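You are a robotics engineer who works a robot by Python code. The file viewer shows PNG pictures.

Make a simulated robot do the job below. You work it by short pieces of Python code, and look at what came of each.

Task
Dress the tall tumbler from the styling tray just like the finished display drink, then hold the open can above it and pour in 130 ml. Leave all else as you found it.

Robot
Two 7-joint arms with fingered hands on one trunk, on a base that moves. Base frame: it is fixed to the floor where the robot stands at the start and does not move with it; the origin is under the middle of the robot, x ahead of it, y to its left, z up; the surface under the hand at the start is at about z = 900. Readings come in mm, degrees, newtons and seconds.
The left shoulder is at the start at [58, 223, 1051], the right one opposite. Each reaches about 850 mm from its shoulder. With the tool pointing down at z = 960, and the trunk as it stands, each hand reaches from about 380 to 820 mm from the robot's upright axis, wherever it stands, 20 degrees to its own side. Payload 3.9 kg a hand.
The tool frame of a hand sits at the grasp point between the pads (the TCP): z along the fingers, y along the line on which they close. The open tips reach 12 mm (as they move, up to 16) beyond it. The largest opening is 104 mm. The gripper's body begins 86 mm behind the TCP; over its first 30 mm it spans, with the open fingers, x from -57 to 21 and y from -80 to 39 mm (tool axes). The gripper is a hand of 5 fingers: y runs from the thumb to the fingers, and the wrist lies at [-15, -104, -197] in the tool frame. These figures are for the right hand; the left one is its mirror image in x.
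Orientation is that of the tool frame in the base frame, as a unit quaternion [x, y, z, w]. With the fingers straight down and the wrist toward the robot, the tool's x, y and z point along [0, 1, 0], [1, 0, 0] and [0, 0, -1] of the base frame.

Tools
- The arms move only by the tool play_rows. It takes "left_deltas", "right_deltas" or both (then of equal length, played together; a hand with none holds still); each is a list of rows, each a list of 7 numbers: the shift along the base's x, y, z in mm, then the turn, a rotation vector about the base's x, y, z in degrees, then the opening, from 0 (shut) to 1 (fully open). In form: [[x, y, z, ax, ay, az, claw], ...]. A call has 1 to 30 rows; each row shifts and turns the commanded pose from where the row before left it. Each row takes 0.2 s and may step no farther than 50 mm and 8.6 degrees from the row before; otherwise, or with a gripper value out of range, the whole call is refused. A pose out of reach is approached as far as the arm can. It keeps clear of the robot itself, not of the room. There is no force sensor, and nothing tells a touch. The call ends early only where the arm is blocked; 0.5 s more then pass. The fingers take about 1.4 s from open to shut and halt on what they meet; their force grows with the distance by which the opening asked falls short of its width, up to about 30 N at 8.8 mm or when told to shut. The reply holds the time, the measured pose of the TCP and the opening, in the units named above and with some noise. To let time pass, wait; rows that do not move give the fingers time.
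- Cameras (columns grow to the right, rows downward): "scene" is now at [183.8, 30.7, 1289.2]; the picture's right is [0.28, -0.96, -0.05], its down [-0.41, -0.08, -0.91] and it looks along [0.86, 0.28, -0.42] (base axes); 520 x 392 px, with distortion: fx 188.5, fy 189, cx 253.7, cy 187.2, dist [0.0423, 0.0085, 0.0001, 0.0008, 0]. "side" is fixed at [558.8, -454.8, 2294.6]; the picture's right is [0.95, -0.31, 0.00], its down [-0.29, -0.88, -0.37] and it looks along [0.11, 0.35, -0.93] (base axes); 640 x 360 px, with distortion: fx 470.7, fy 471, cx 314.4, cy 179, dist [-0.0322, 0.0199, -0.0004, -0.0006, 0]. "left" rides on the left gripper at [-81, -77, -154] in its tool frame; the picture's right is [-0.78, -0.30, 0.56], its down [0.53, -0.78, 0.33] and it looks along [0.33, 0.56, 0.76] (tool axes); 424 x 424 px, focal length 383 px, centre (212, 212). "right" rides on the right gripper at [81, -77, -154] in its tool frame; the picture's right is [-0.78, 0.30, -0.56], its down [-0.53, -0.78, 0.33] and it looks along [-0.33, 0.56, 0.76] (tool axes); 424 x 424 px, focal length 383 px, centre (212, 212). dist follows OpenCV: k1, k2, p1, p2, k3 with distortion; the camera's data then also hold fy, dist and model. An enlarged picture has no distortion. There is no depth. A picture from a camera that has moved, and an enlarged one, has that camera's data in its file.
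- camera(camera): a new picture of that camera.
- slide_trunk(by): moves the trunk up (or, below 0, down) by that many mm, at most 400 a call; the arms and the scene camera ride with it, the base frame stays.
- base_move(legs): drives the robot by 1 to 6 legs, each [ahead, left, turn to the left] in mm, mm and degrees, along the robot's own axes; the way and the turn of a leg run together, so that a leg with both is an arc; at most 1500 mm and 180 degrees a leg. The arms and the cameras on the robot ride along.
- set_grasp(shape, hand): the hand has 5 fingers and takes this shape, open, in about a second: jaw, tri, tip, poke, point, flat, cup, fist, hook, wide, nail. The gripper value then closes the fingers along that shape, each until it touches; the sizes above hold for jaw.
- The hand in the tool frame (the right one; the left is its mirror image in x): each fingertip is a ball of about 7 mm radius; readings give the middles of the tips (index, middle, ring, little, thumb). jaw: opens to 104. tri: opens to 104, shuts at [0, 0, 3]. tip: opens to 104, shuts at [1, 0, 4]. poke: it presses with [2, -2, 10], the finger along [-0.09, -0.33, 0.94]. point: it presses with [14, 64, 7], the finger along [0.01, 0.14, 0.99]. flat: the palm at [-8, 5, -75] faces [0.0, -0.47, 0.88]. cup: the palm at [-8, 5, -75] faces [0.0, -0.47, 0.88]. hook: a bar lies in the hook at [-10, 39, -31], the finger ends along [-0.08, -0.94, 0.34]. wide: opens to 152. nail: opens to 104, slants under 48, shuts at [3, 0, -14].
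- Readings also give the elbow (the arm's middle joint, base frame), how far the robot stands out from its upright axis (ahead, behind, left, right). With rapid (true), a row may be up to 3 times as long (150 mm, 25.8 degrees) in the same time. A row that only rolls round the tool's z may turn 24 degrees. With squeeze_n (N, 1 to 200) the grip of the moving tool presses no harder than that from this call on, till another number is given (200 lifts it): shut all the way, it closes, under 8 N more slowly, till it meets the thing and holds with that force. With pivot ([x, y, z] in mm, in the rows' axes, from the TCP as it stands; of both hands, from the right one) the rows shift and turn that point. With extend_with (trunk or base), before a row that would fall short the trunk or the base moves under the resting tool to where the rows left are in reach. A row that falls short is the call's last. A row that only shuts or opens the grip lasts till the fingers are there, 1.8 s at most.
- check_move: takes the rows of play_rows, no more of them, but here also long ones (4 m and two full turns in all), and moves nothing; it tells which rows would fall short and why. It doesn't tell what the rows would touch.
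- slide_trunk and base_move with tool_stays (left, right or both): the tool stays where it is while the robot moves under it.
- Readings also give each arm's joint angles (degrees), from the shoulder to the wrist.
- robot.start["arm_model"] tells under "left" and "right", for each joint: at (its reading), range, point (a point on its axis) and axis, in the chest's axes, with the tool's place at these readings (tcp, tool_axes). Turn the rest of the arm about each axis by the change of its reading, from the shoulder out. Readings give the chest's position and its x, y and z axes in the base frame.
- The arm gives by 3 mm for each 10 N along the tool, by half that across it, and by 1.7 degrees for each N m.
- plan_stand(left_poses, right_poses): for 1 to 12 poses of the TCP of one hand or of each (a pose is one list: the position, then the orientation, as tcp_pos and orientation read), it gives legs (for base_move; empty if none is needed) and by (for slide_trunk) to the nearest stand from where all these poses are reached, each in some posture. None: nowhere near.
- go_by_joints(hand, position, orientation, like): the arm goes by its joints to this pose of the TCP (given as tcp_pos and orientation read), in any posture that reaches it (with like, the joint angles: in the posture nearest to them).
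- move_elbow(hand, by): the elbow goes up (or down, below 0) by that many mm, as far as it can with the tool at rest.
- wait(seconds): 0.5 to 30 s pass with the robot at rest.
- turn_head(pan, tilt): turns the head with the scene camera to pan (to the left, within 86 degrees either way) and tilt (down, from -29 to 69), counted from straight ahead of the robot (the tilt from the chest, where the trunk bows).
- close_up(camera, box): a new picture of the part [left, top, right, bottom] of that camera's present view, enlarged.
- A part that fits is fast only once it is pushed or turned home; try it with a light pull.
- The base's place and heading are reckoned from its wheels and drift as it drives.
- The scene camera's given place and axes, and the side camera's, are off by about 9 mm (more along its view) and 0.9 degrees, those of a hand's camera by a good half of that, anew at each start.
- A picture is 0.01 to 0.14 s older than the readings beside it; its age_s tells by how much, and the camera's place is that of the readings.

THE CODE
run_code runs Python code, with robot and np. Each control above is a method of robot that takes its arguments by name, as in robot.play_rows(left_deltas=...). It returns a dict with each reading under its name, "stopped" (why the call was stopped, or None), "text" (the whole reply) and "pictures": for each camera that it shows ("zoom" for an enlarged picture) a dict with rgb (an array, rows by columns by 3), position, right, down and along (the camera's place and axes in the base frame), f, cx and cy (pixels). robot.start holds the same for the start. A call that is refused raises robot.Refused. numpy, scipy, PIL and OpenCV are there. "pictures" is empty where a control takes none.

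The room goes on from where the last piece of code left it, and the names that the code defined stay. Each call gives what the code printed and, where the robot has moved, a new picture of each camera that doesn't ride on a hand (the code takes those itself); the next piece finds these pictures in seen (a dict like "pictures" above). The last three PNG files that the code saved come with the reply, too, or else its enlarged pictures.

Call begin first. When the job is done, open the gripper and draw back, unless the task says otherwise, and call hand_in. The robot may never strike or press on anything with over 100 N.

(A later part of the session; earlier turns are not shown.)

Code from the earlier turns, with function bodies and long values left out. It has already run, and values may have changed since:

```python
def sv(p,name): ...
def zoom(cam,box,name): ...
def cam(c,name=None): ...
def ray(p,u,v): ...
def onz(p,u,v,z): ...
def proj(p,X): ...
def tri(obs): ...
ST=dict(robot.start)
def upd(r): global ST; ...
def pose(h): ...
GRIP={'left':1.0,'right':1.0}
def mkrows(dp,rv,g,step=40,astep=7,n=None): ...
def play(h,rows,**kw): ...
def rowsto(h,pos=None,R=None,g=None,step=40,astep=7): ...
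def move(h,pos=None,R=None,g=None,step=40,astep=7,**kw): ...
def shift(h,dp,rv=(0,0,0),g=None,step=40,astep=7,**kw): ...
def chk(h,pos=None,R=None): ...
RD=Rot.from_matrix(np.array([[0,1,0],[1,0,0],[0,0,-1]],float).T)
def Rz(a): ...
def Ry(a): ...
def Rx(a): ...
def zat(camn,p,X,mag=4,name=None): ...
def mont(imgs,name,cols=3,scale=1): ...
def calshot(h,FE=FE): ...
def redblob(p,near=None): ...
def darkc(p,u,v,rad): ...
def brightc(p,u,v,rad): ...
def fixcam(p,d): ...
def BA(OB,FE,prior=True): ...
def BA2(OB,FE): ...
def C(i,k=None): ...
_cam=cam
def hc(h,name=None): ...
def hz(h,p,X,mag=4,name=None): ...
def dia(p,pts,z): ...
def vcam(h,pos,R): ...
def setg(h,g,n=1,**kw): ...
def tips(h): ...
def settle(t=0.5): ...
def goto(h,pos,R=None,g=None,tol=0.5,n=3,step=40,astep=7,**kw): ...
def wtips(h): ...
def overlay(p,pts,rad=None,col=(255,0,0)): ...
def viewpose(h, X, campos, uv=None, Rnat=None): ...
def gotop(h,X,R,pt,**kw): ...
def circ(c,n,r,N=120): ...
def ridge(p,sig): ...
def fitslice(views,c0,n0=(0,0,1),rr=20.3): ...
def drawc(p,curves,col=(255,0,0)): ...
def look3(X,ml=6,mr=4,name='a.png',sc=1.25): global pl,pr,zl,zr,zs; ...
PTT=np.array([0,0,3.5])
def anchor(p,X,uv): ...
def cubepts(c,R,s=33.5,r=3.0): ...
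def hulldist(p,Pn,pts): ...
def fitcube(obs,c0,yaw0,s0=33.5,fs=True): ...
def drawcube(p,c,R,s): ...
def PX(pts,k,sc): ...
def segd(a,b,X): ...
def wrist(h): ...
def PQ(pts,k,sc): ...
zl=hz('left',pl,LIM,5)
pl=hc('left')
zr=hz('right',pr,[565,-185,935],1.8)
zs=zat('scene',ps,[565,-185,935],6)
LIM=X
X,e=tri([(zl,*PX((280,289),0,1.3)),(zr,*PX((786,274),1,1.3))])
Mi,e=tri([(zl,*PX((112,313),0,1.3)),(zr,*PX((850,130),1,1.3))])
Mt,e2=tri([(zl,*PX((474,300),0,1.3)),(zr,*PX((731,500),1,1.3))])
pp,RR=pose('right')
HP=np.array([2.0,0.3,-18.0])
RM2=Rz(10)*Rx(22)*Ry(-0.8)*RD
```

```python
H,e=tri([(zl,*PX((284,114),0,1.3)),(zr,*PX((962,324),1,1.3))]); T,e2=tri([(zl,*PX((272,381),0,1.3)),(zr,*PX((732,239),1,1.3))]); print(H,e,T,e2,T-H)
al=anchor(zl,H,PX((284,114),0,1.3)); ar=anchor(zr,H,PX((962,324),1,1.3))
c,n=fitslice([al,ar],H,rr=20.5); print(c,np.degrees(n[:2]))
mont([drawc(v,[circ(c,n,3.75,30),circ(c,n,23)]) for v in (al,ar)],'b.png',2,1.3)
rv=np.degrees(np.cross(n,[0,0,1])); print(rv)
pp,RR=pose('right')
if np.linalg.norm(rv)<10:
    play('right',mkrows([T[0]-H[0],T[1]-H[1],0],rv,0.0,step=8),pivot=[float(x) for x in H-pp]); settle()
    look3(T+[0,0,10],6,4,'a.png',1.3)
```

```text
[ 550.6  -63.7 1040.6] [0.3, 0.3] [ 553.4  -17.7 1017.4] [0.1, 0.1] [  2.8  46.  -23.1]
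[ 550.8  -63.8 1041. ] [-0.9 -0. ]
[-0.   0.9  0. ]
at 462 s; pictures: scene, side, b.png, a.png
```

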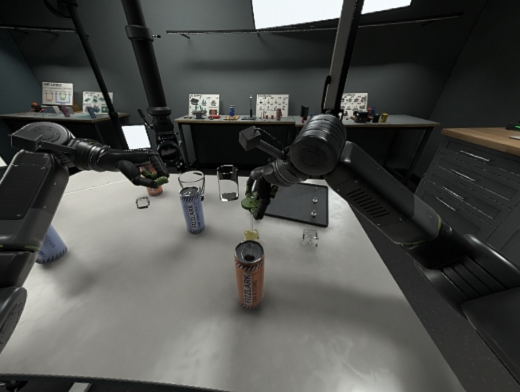

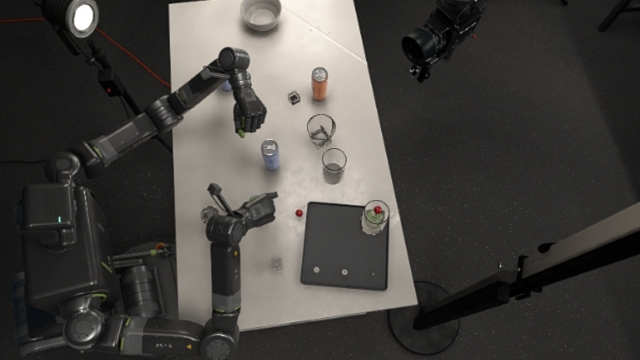

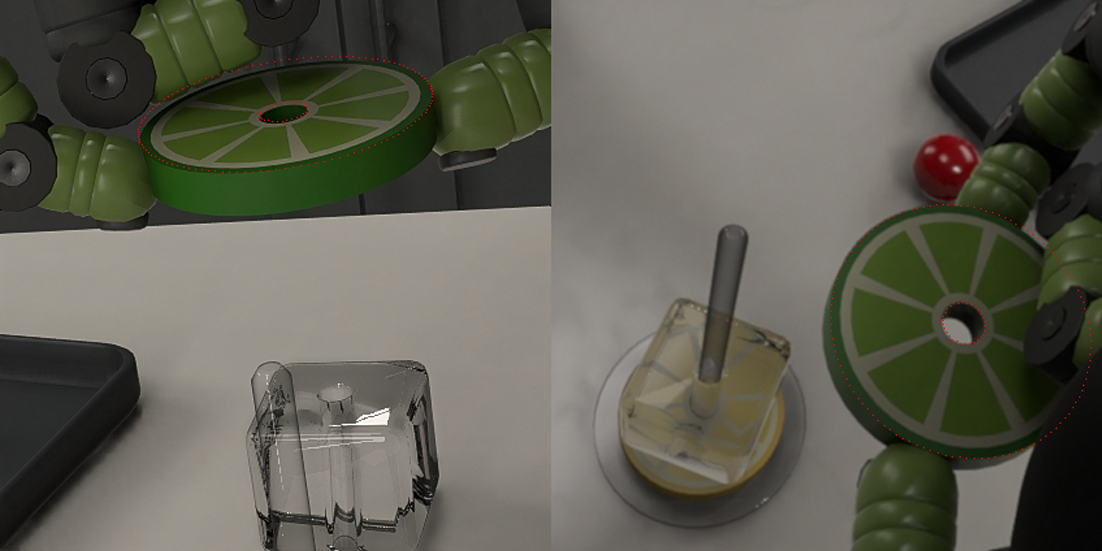

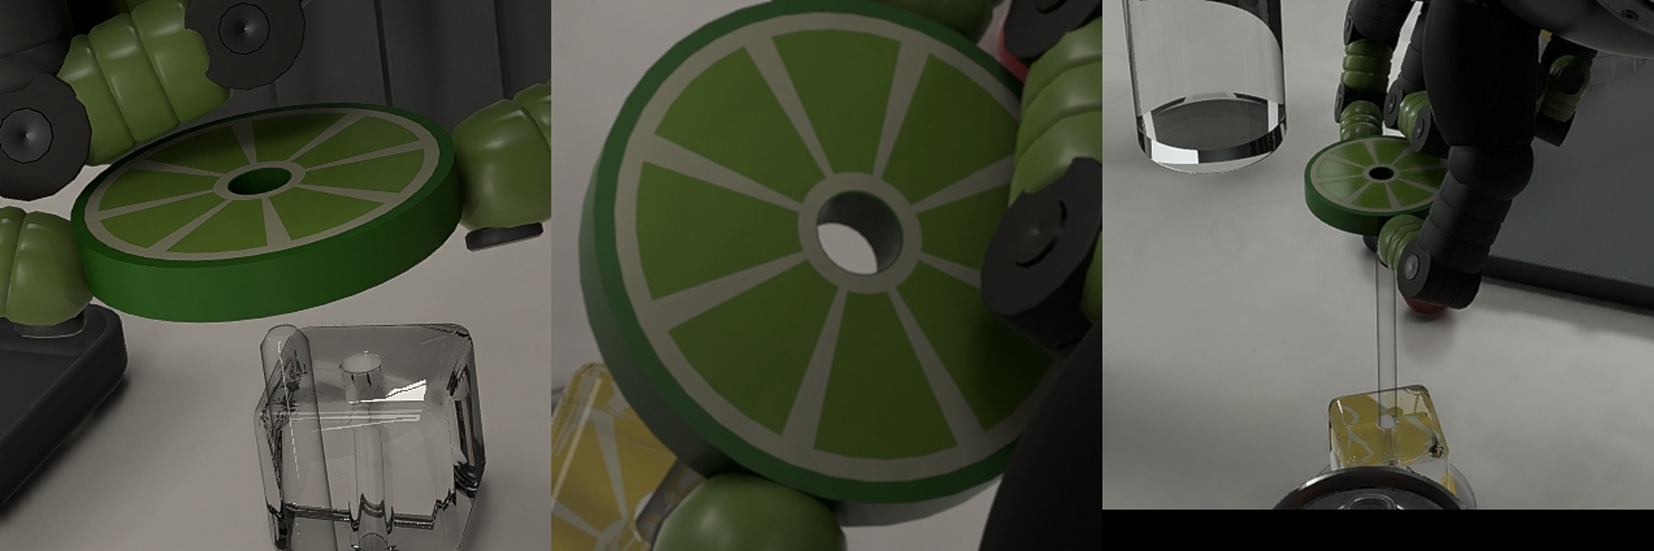

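```python
shift('right',[-0.5,-0.9,-10],step=4); settle()
look3(T+[0,0,5],6,4,'a.png',1.3)
```

```text
right at [ 552.   -14.5 1012.8] w 41.2
at 463 s; pictures: scene, side, a.png
```

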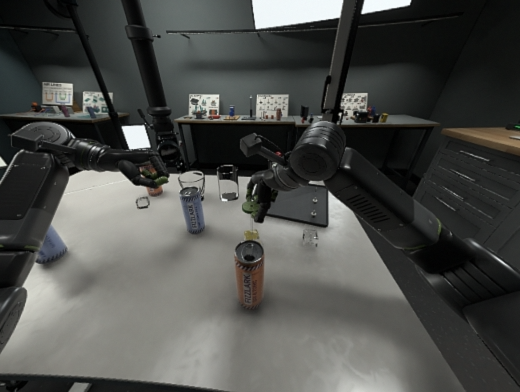

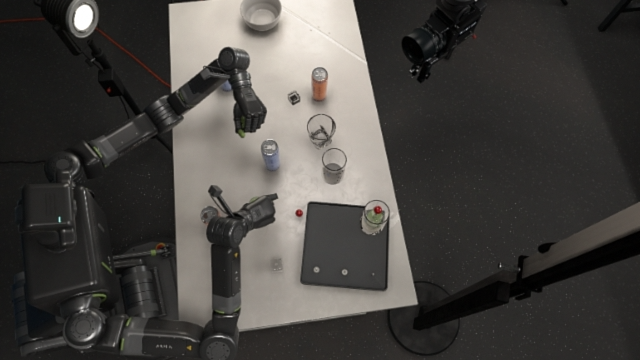

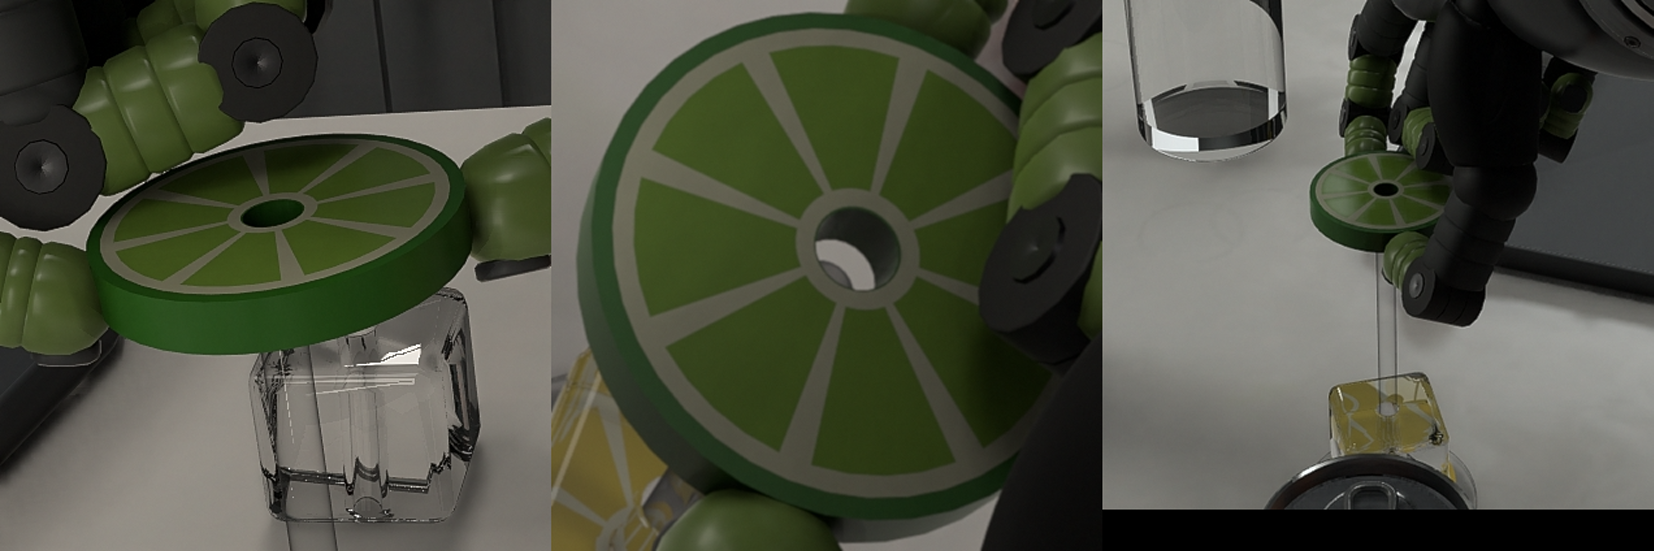

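```python
shift('right',[0.3,0.2,-14],step=3); settle()
look3(T+[0,0,-3],6,4,'a.png',1.3)
```

```text
right at [ 553.3  -13.6 1000.2] w 41.2
at 465 s; pictures: scene, side, a.png
```

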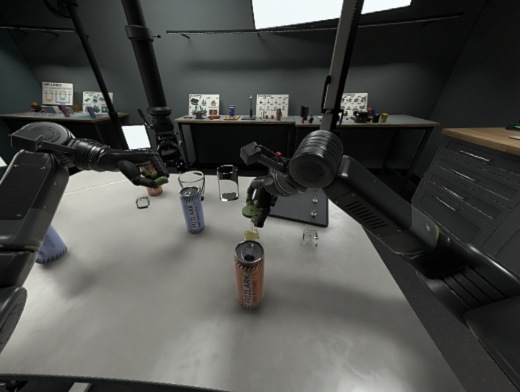

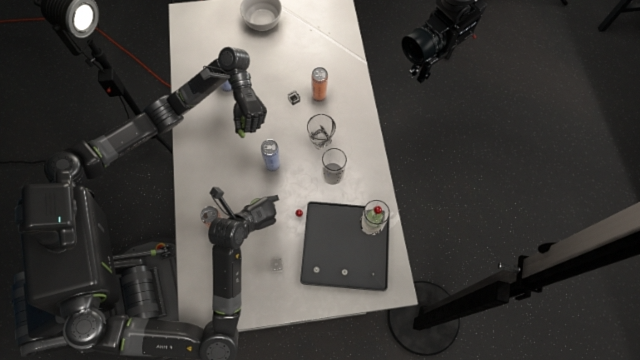

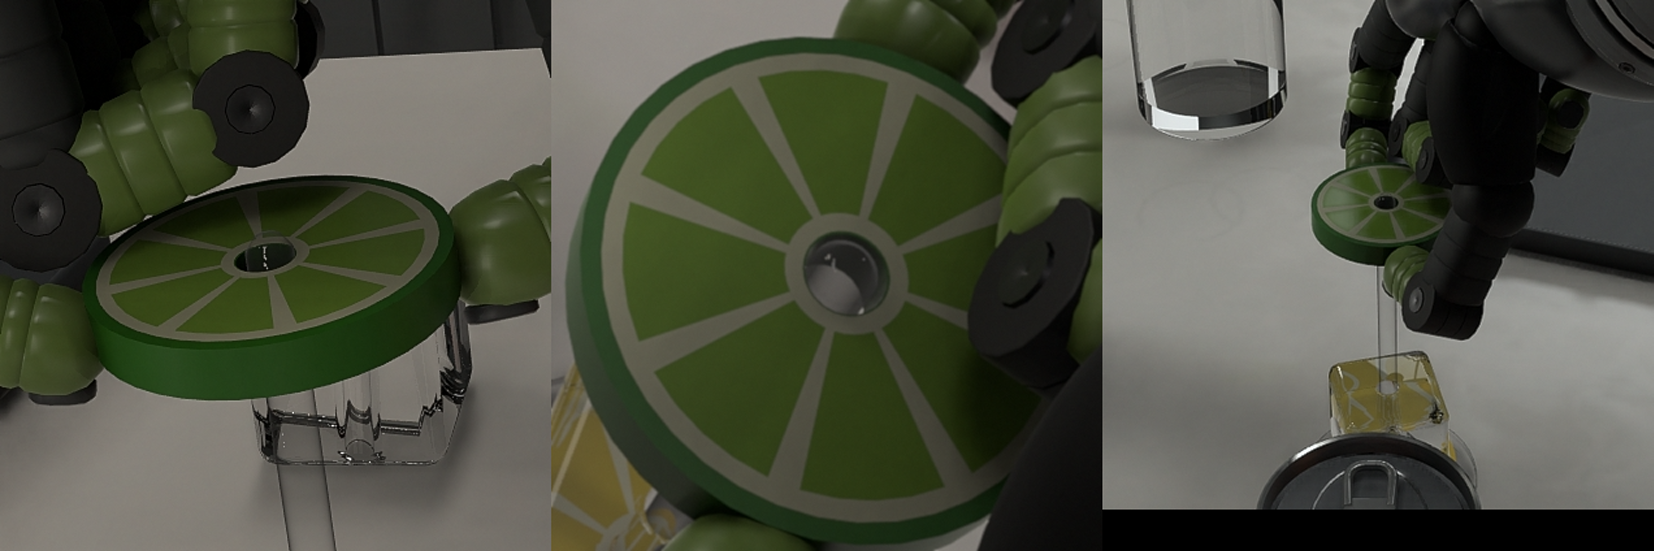

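```python
shift('right',[-0.4,0,-61],step=5); settle()
look3(T+[0,0,-55],4,2.2,'a.png',1.2)
setg('right',0.56); settle()
shift('right',[0,0,14],step=7)
shift('right',[8,-48,22],step=10)
shift('right',[0,-80,30],step=25)
upd(robot.set_grasp(shape='tri',hand='right')); GRIP['right']=1; setg('right',0.46)
RB3=Rz(-10)*Rx(12)*Ry(-1)*RD
gotop('right',[556,-178,975],RB3,PTT,n=1,step=15)
look3(np.array([556,-178,930]),6,2.2,'b.png',1.3)
mont([hz('left',pl,T+[0,0,-60],3)],'c.png',1,1.2)
```

```text
right at [553.9 -13.4 938.7] w 41.2
right at [553.4 -12.6 952.8] w 57.8
right at [560.1 -61.  974.3] w 57.8
right at [ 562.5 -141.8 1004.8] w 57.8
right at [ 555.4 -178.5  977.7] err [-0.4  0.2 -0.7] ang 0.46 w 48.5 it 1
at 480 s; pictures: scene, side, a.png, b.png, c.png
```

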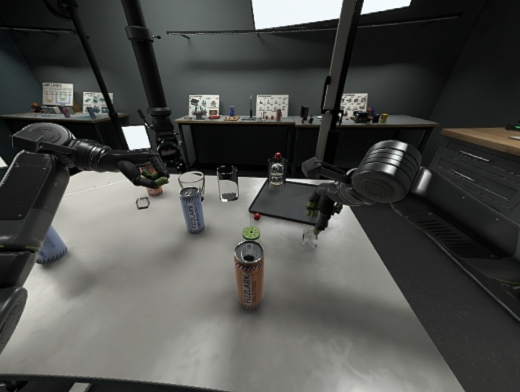

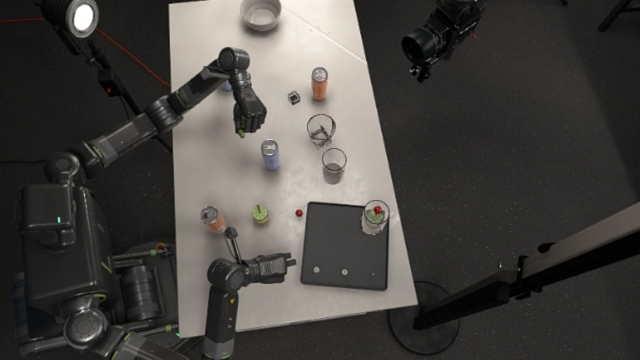

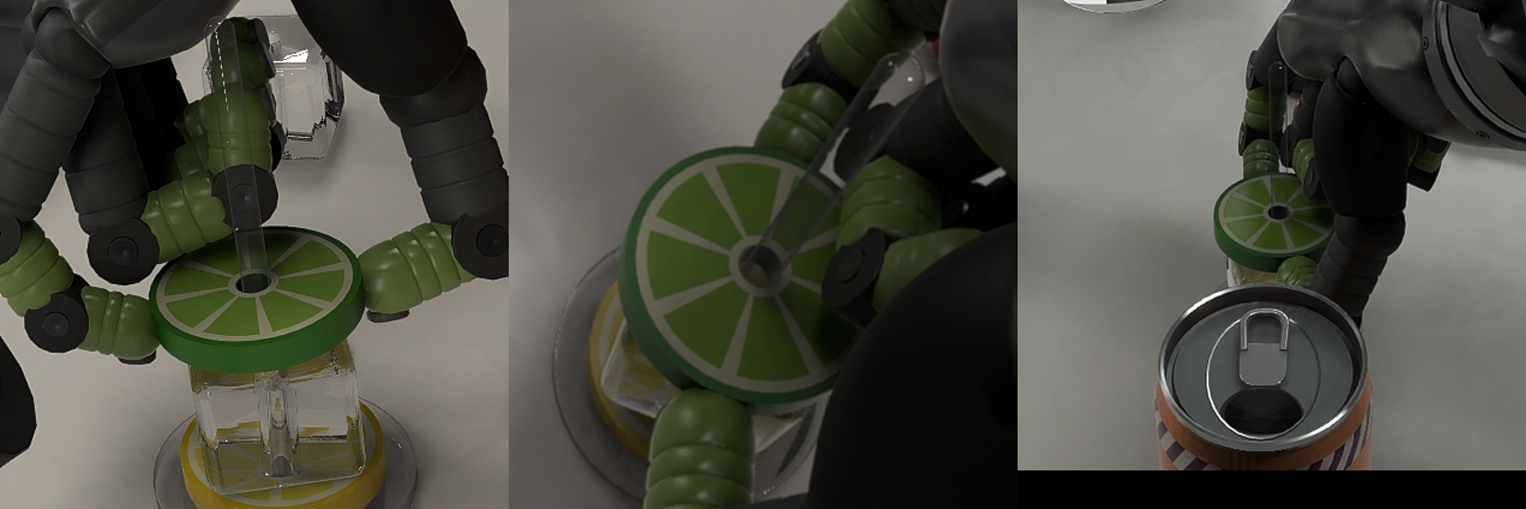

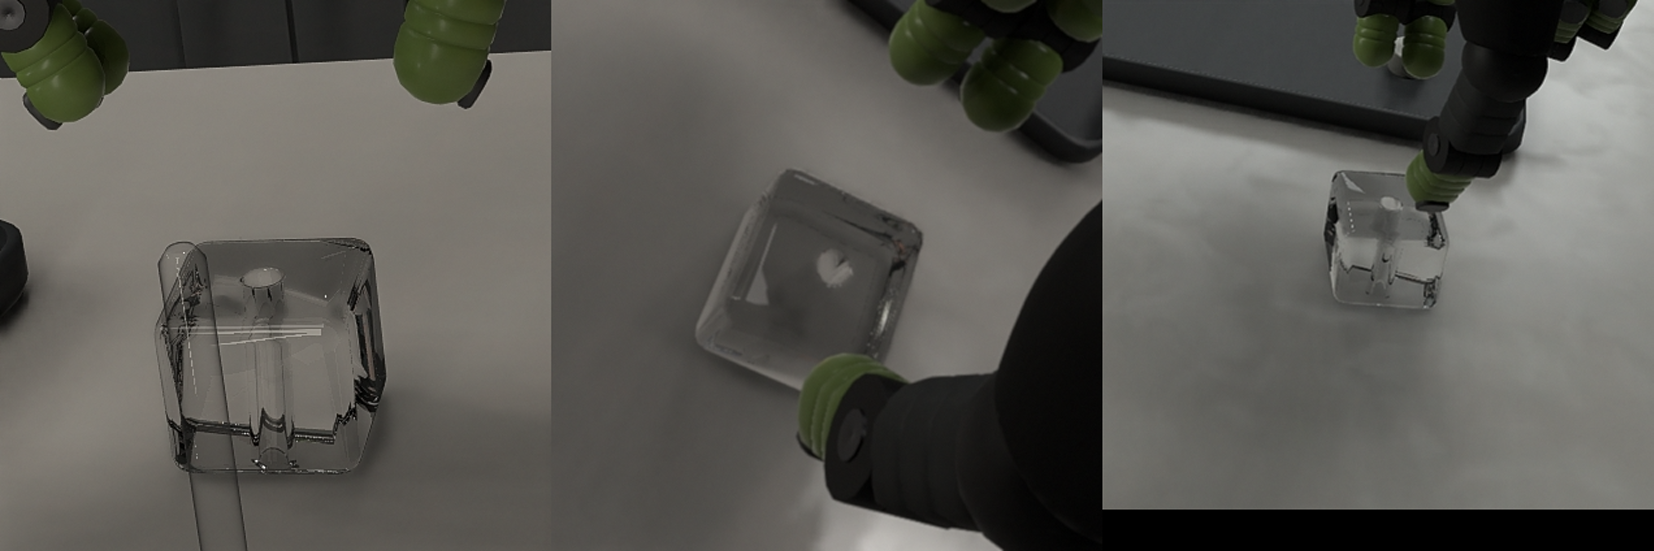

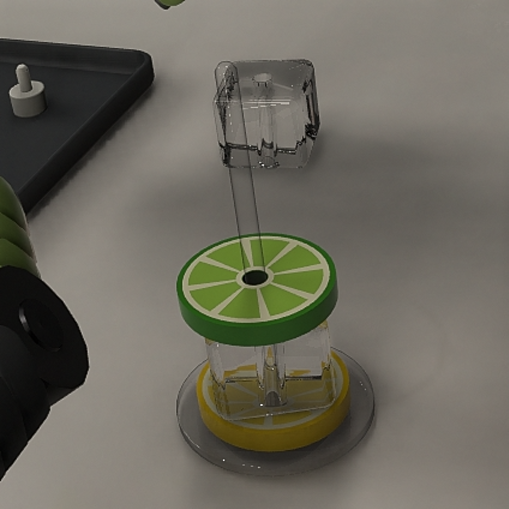

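```python
H,e=tri([(zl,*PX((262,277),0,1.3)),(zr,*PX((835,267),1,1.3))]); print(H,e)
e1=onz(zr,*PX((800,172),1,1.3),H[2]-1); e2=onz(zr,*PX((910,222),1,1.3),H[2]-1); d=e1-e2; print('yaw',np.degrees(np.arctan2(d[1],d[0]))-90)
Hr=onz(zr,*PX((835,267),1,1.3),H[2])
pp,RR=pose('right'); d=Hr-[0,0,11]-(pp+RR.apply(PTT)); print(d)
shift('right',[d[0]+1,d[1],d[2]+28],step=10); shift('right',[0,0,-28],step=7); settle()
look3(H-[0,0,8],6,2.2,'a.png',1.1)
setg('right',0.0,squeeze_n=5); settle(); print(ST['right_grip_width'],ST['right_fingertips'])
shift('right',[0,0,15],step=5); settle(); print(ST['right_grip_width'])
look3(H+[0,0,7],6,2.2,'b.png',1.25)
```

```text
[ 558.5 -179.6  929.1] [0.0, 0.0]
yaw -8.972625413012679
[  2.9  -1.8 -56.2]
right at [ 556.8 -180.2  950.7] w 48.5
right at [ 558.4 -179.8  921.9] w 48.5
30.5 [[8.7, 22.3, 3.3], [-7.3, 22.0, 4.1], [-25.3, -6.5, -63.6], [-37.2, -5.4, -69.1], [-0.1, -24.3, 3.3]]
right at [ 557.5 -181.3  935.9] w 30.5
30.5
at 486 s; pictures: scene, side, a.png, b.png
```

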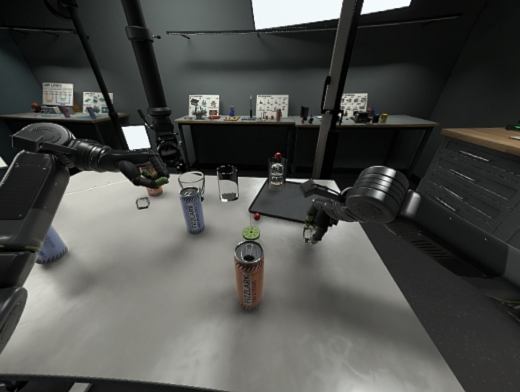

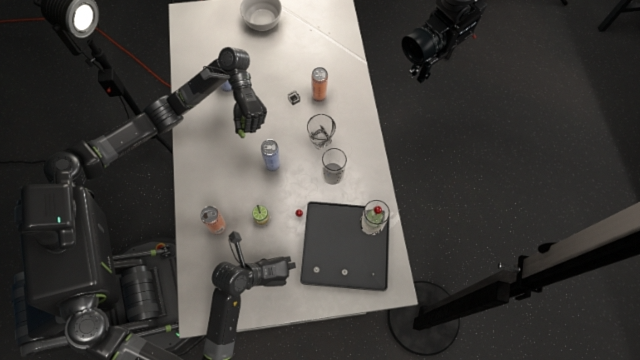

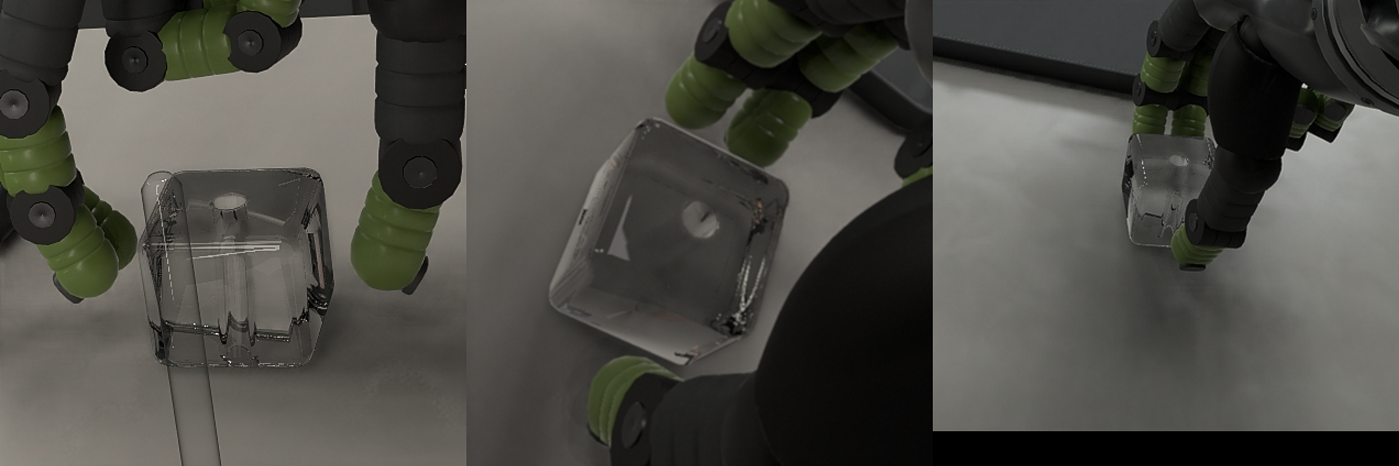

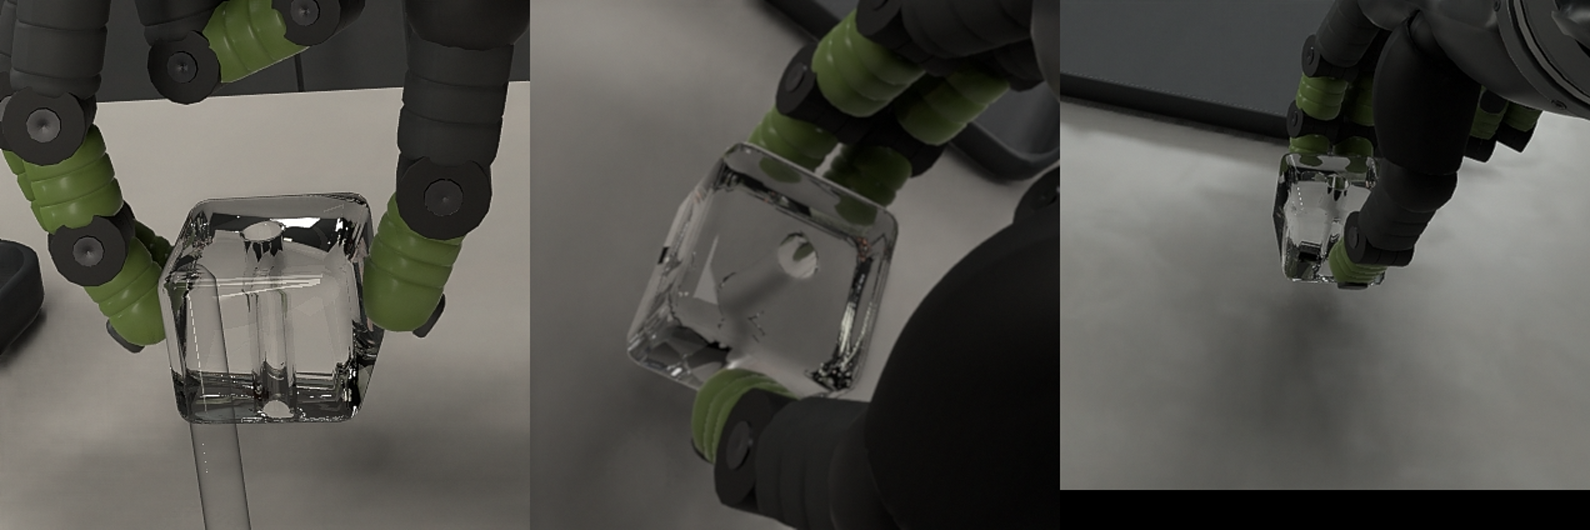

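```python
H,e=tri([(zl,*PX((264,232),0,1.25)),(zr,*PX((799,255),1,1.25))]); pp,RR=pose('right'); HP=RR.inv().apply(H-pp); print(H,e,HP)
shift('right',[0,0,110],step=15)
RB4=Rz(6)*Rx(12)*Ry(-1)*RD
move('right',np.array([T[0],T[1]-32,1064])-RB4.apply(HP),RB4,step=15); settle()
look3(np.array([T[0],T[1]-18,1038]),4.5,2.0,'a.png',1.3); print(ST['right_grip_width'])
```

```text
[ 557.4 -177.4  943.9] [0.3, 0.3] [ 5.5 -0.6 -7.3]
right at [ 558.1 -178.6 1047.2] w 30.2
right at [ 553.5  -55.8 1057.8] err [-1.  -2.3  2. ] ang 0.29 w 30.8
30.8
at 491 s; pictures: scene, side, a.png
```

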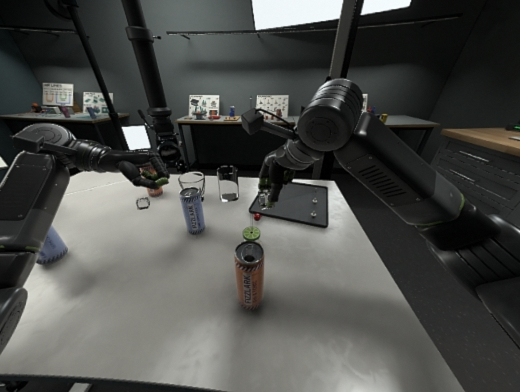

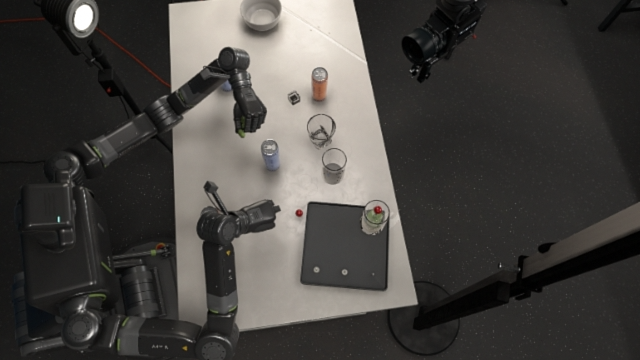

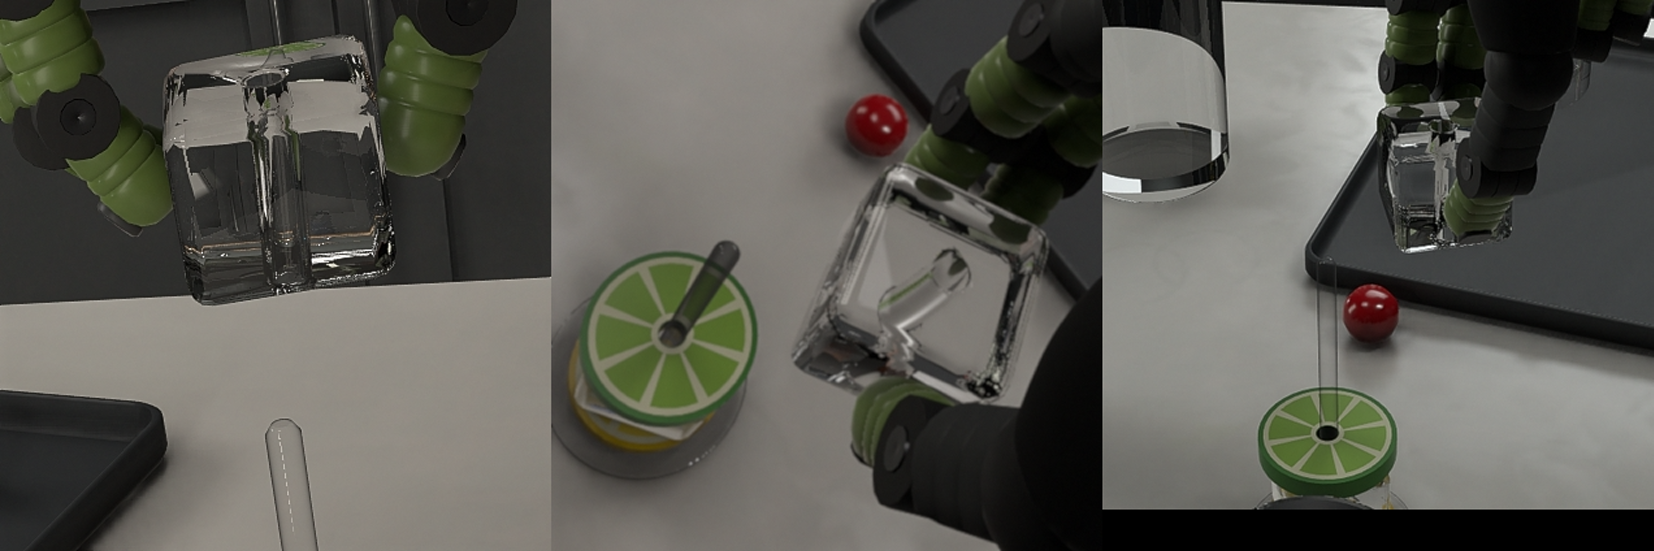

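```python
T,e=tri([(zl,*PX((284,437),0,1.3)),(zr,*PX((726,254),1,1.3))]); print(T,e)
al=anchor(zl,T,PX((284,437),0,1.3)); ar=anchor(zr,T,PX((726,254),1,1.3)); asn=anchor(zs,T,PX((1326,266),2,1.3))
obs=[(al,PX([(163,100),(165,150),(187,280),(378,110),(388,185),(395,255),(220,303),(300,292),(375,281),(190,61),(265,48),(335,36)],0,1.3)),
     (ar,PX([(870,195),(830,272),(797,342),(915,170),(970,195),(1030,223),(1043,275),(1020,352),(810,374),(845,391)],1,1.3)),
     (asn,PX([(1378,135),(1379,185),(1420,251),(1490,241),(1512,215),(1400,103),(1460,98)],2,1.3))]
c,Rc,s=fitcube(obs,[T[0],T[1]-35,1048],8)
mont([drawcube(v,c,Rc,s) for v in(al,ar,asn)],'b.png',3,1.0)
n=Rc.apply([0,0,1]); B=c-n*s/2; pp,RR=pose('right'); rv=0.7*np.degrees(np.cross(n,[0,0,1])); print(B,rv)
if np.linalg.norm(rv)<5:
    play('right',mkrows([T[0]-B[0],T[1]-B[1],T[2]+11-B[2]],rv,0.0,step=7),pivot=[float(x) for x in B-pp]); settle()
    look3(np.array([T[0],T[1],1032]),4.5,3.0,'a.png',1.3)
```

```text
[ 554.2  -16.6 1017.9] [0.6, 0.6]
cube [ 553.1  -52.2 1050.6    0.4   -0.5    6.8   33.8] res [ 0.3  0.9  0.5 -0.1  0.3  0.2 -0.4 -0.   0.2 -0.3 -0.4 -0.5 -0.3 -0.9  0.1 -0.6 -0.4 -0.3  0.2 -0.5  0.3  0.7  0.9  0.1 -1.4 -2.4  1.   1.7  1.7
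  0.1]
[ 553.2  -52.1 1033.7] [-0.2  0.3  0. ]
at 493 s; pictures: scene, side, b.png, a.png
```

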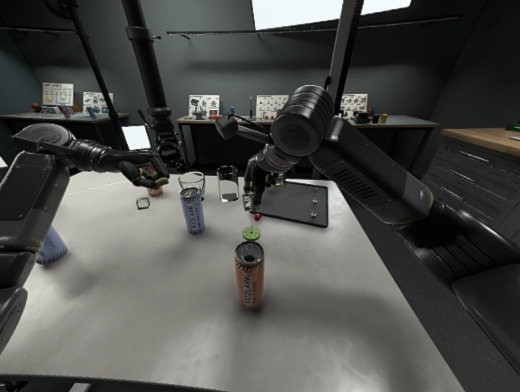

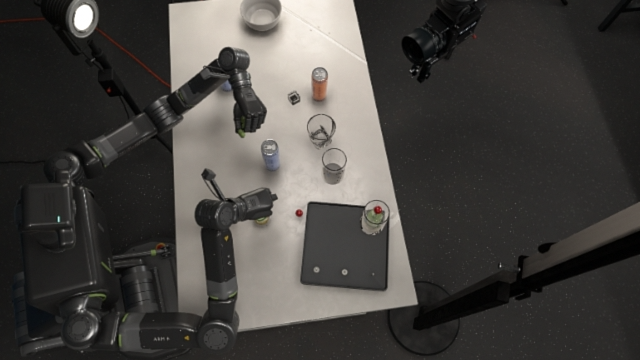

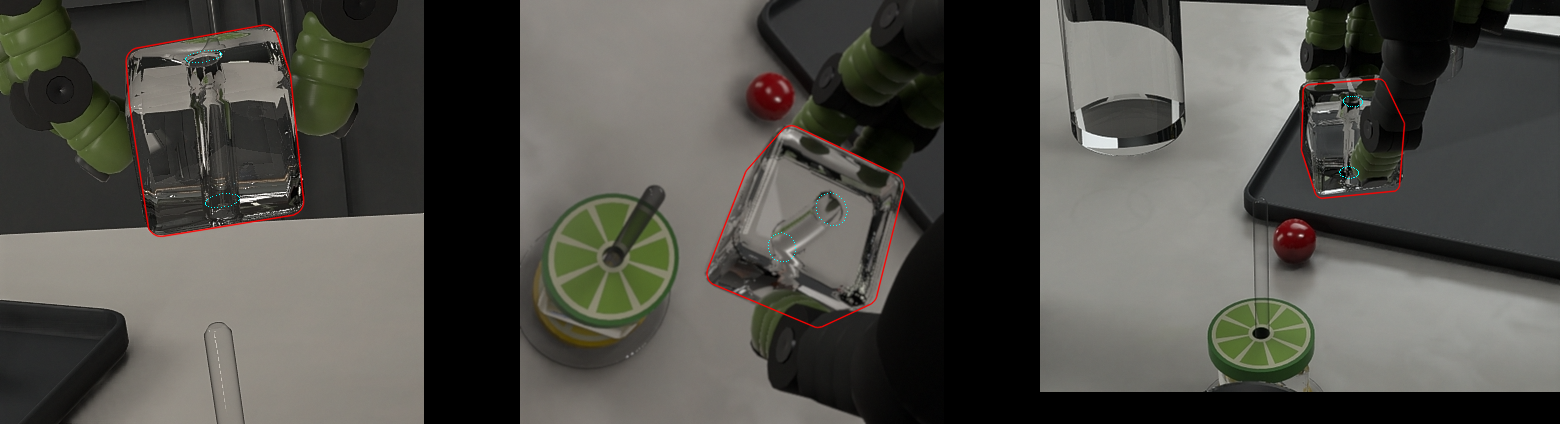

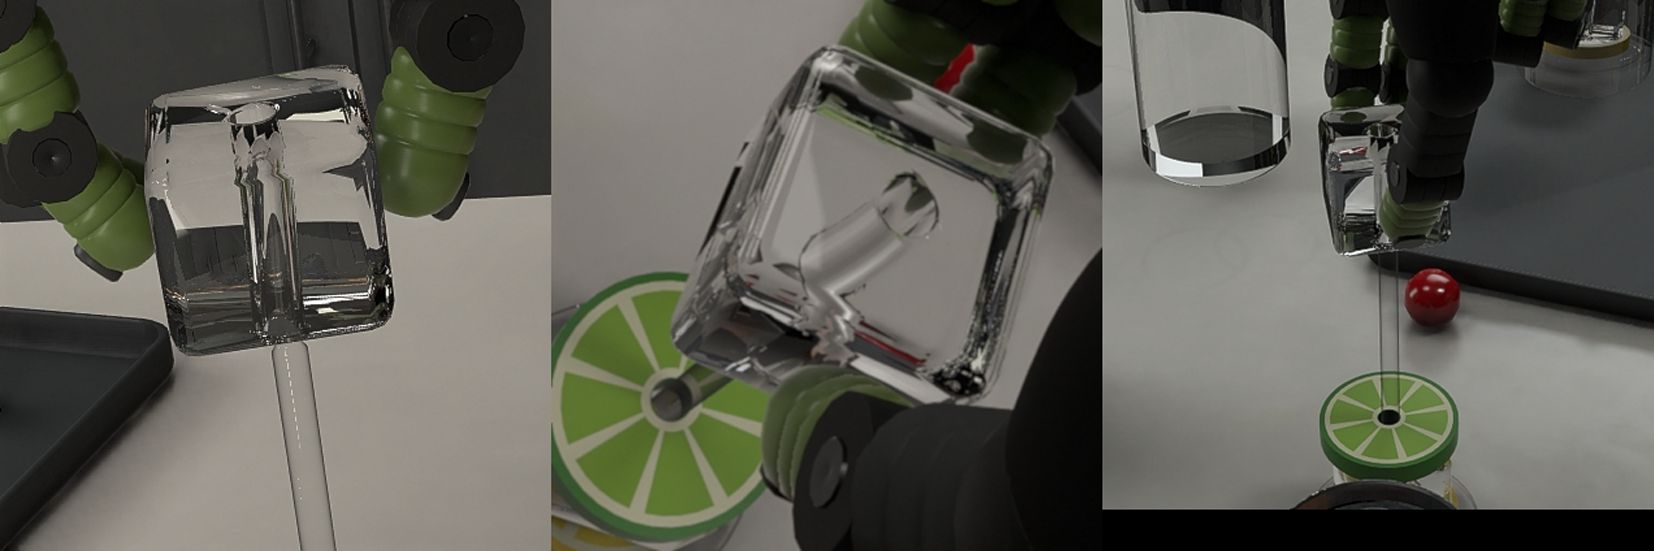

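```python
shift('right',[-0.9,-0.7,-5],step=3); settle()
look3(np.array([T[0],T[1],1027]),4.5,3.0,'a.png',1.3)
```

```text
right at [ 553.6  -21.  1046.3] w 30.7
at 495 s; pictures: scene, side, a.png
```

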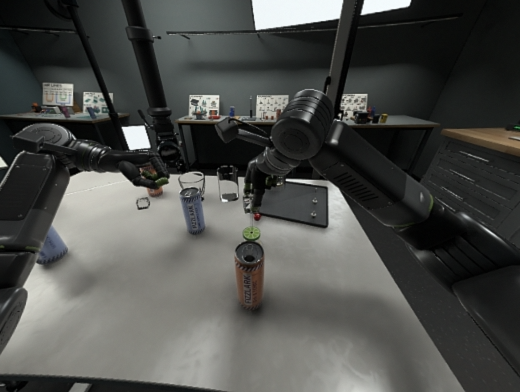

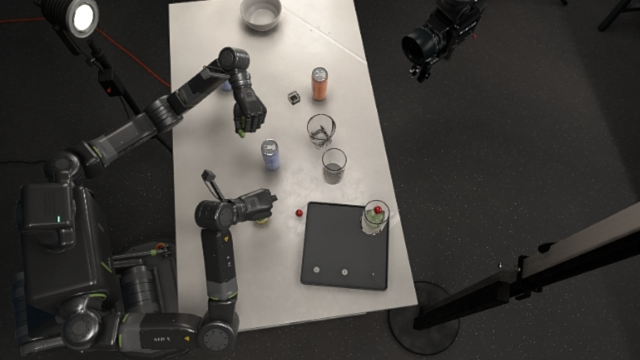

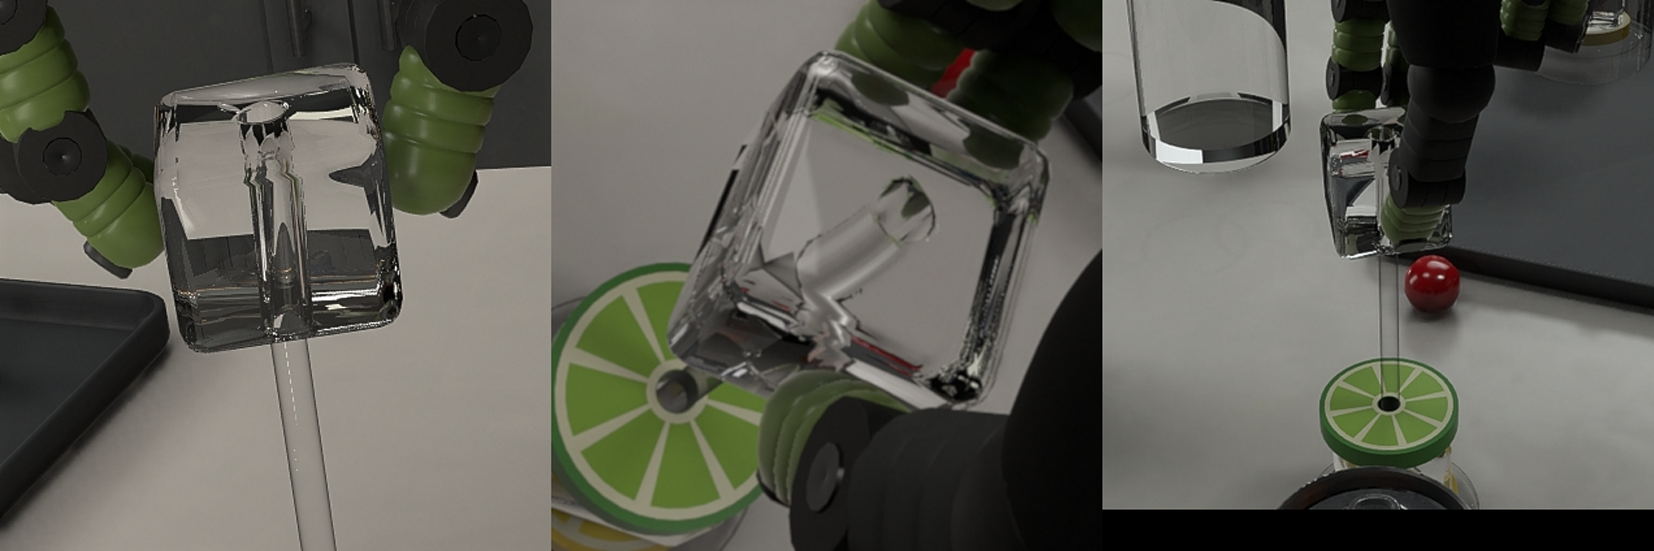

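```python
shift('right',[0.2,0,-14],step=3); settle()
look3(np.array([T[0],T[1],1013]),4.5,3.0,'a.png',1.3)
```

```text
right at [ 554.   -20.9 1033.4] w 30.7
at 497 s; pictures: scene, side, a.png
```

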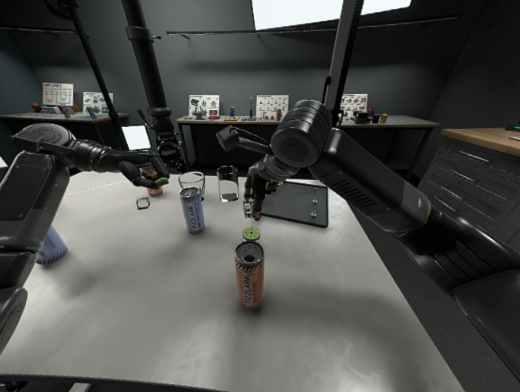

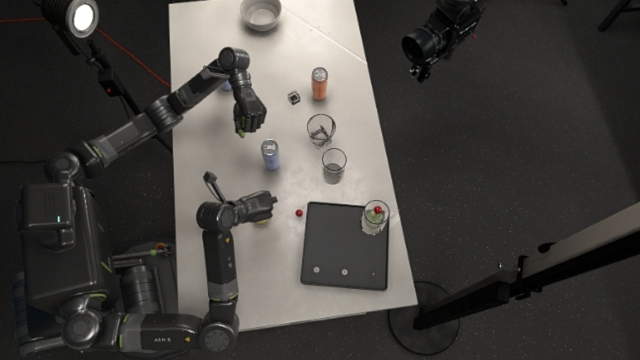

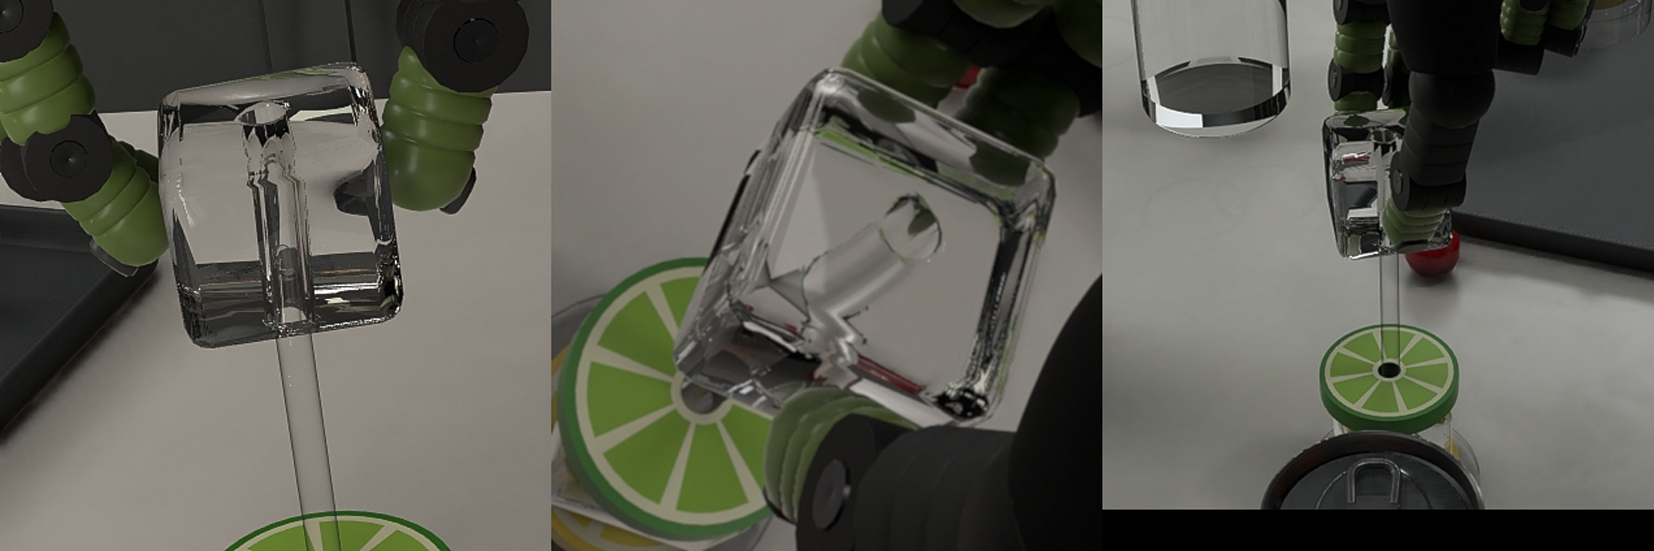

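```python
shift('right',[0,0.2,-55],step=4); settle()
look3(np.array([T[0],T[1],975]),3.5,2.2,'a.png',1.2)
setg('right',0.5); settle()
shift('right',[0,0,20],step=10)
shift('right',[5,-40,50],step=12)
shift('right',[20,-80,30],step=25); settle()
pl=hc('left'); ps=_cam('scene')
mont([hz('left',pl,T+[0,0,-60],3),np.asarray(zat('scene',ps,[665,-40,912],6)['rgb'])[:,48:472]],'b.png',2,1.3)
```

```text
right at [554.9 -18.3 978.7] w 30.6
right at [554.9 -20.3 998. ] w 51.2
right at [ 558.3  -60.4 1049.7] w 51.2
right at [ 579.6 -140.9 1078.6] w 51.2
at 507 s; pictures: scene, side, a.png, b.png
```

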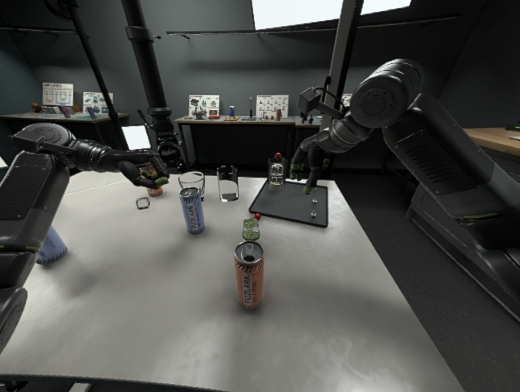

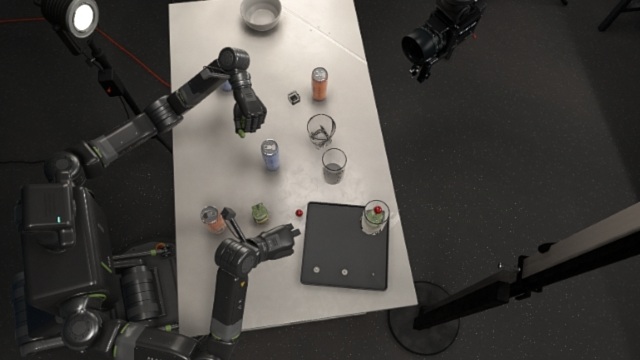

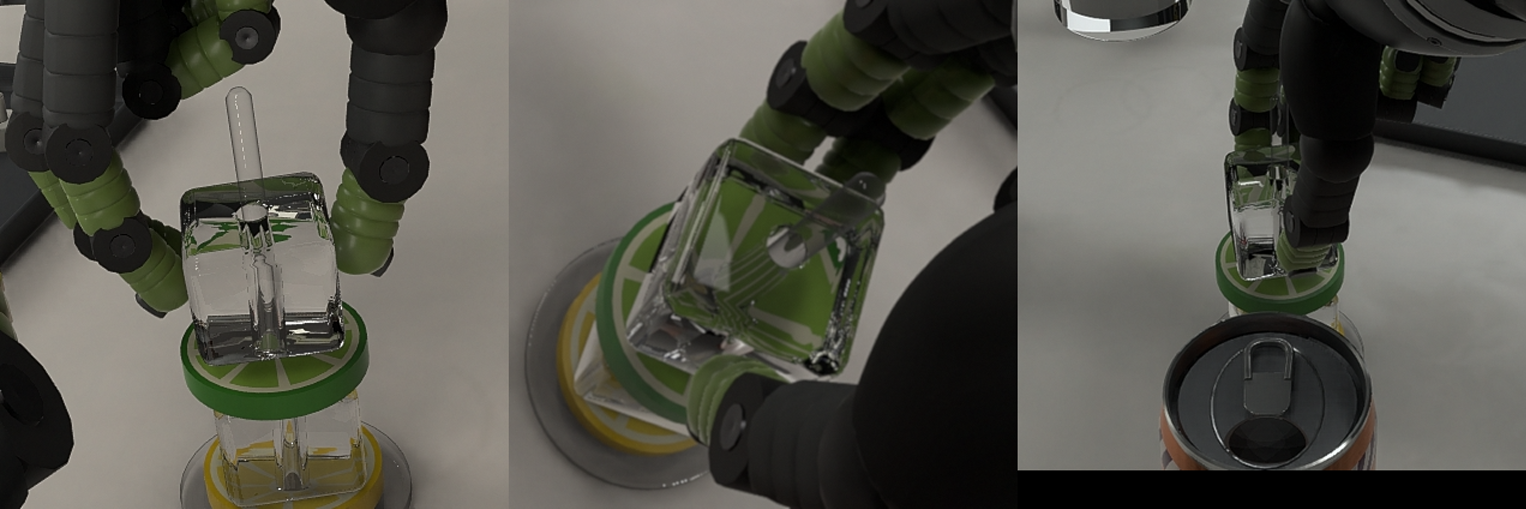

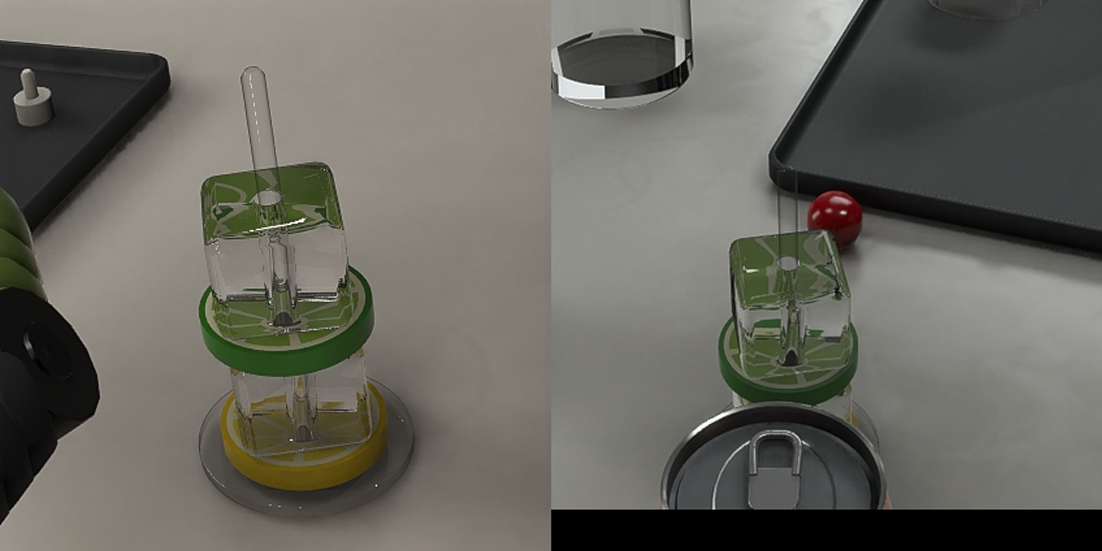

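```python
move('left',[570,220,1140],Rz(-30)*Ry(-20)*RD,step=25)
move('right',[570,-200,1130],Rz(20)*Ry(-20)*RD,step=25)
upd(robot.slide_trunk(by=150))
upd(robot.base_move(legs=[[0,140,0],[60,0,-9.5]])); print(ST['text'])
upd(robot.turn_head(pan=0,tilt=68))
p=_cam('scene'); mont([p],'a.png',1,1.6); SD2=p
zoom('side',[0,120,240,330],'b.png')
```

```text
left at [ 570.   221.3 1140.7] err [0.  1.3 0.7] ang 0.21 w 0.1
right at [ 568.3 -199.9 1130. ] err [-1.7  0.1  0. ] ang 0.16 w 51.2
t: 515.3
left_tcp_pos: [658.6, 258.4, 1289.1]
left_orientation: [0.891, 0.42, 0.072, 0.154]
left_grip_width: 0.1
left_shape: fist
left_fingertips: [[-6.3, -5.2, -57.0], [9.8, -7.1, -57.7], [24.7, -9.7, -61.9], [36.5, -9.6, -67.1], [-20.0, 18.1, -19.5]]
left_joint angles: [79.9, 36.9, -26.6, 90.4, 66.3, -89.7, 5.8]
left_elbow: [409.7, 495.2, 1192.3]
right_tcp_pos: [589.6, -156.9, 1280.4]
right_orientation: [0.629, 0.757, 0.135, 0.114]
right_grip_width: 51.2
right_shape: tri
right_fingertips: [[9.0, 32.6, 3.9], [-9.3, 33.2, 3.6], [-25.1, -6.7, -55.1], [-36.6, -7.6, -61.7], [-0.2, -34.4, 2.6]]
right_joint angles: [80.6, 37.4, -33.2, 97.0, 58.4, -88.6, 20.0]
right_elbow: [273.1, -314.0, 1195.9]
trunk travel left (down, up): [-339.0, 52.0]
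robot x, y, heading: [66.1, 138.7, -9.6]
stands out: [618.0, 341.0, 490.0, 493.0]
chest position: [44.1, 140.6, 1225.4]
chest axes: [[0.9856, -0.1685, -0.0136], [0.1686, 0.9857, 0.0], [0.0134, -0.0023, 0.9999]]
head pan, tilt: [-3.0, 20.0]
at 517 s; pictures: scene, side, a.png, b.png
```

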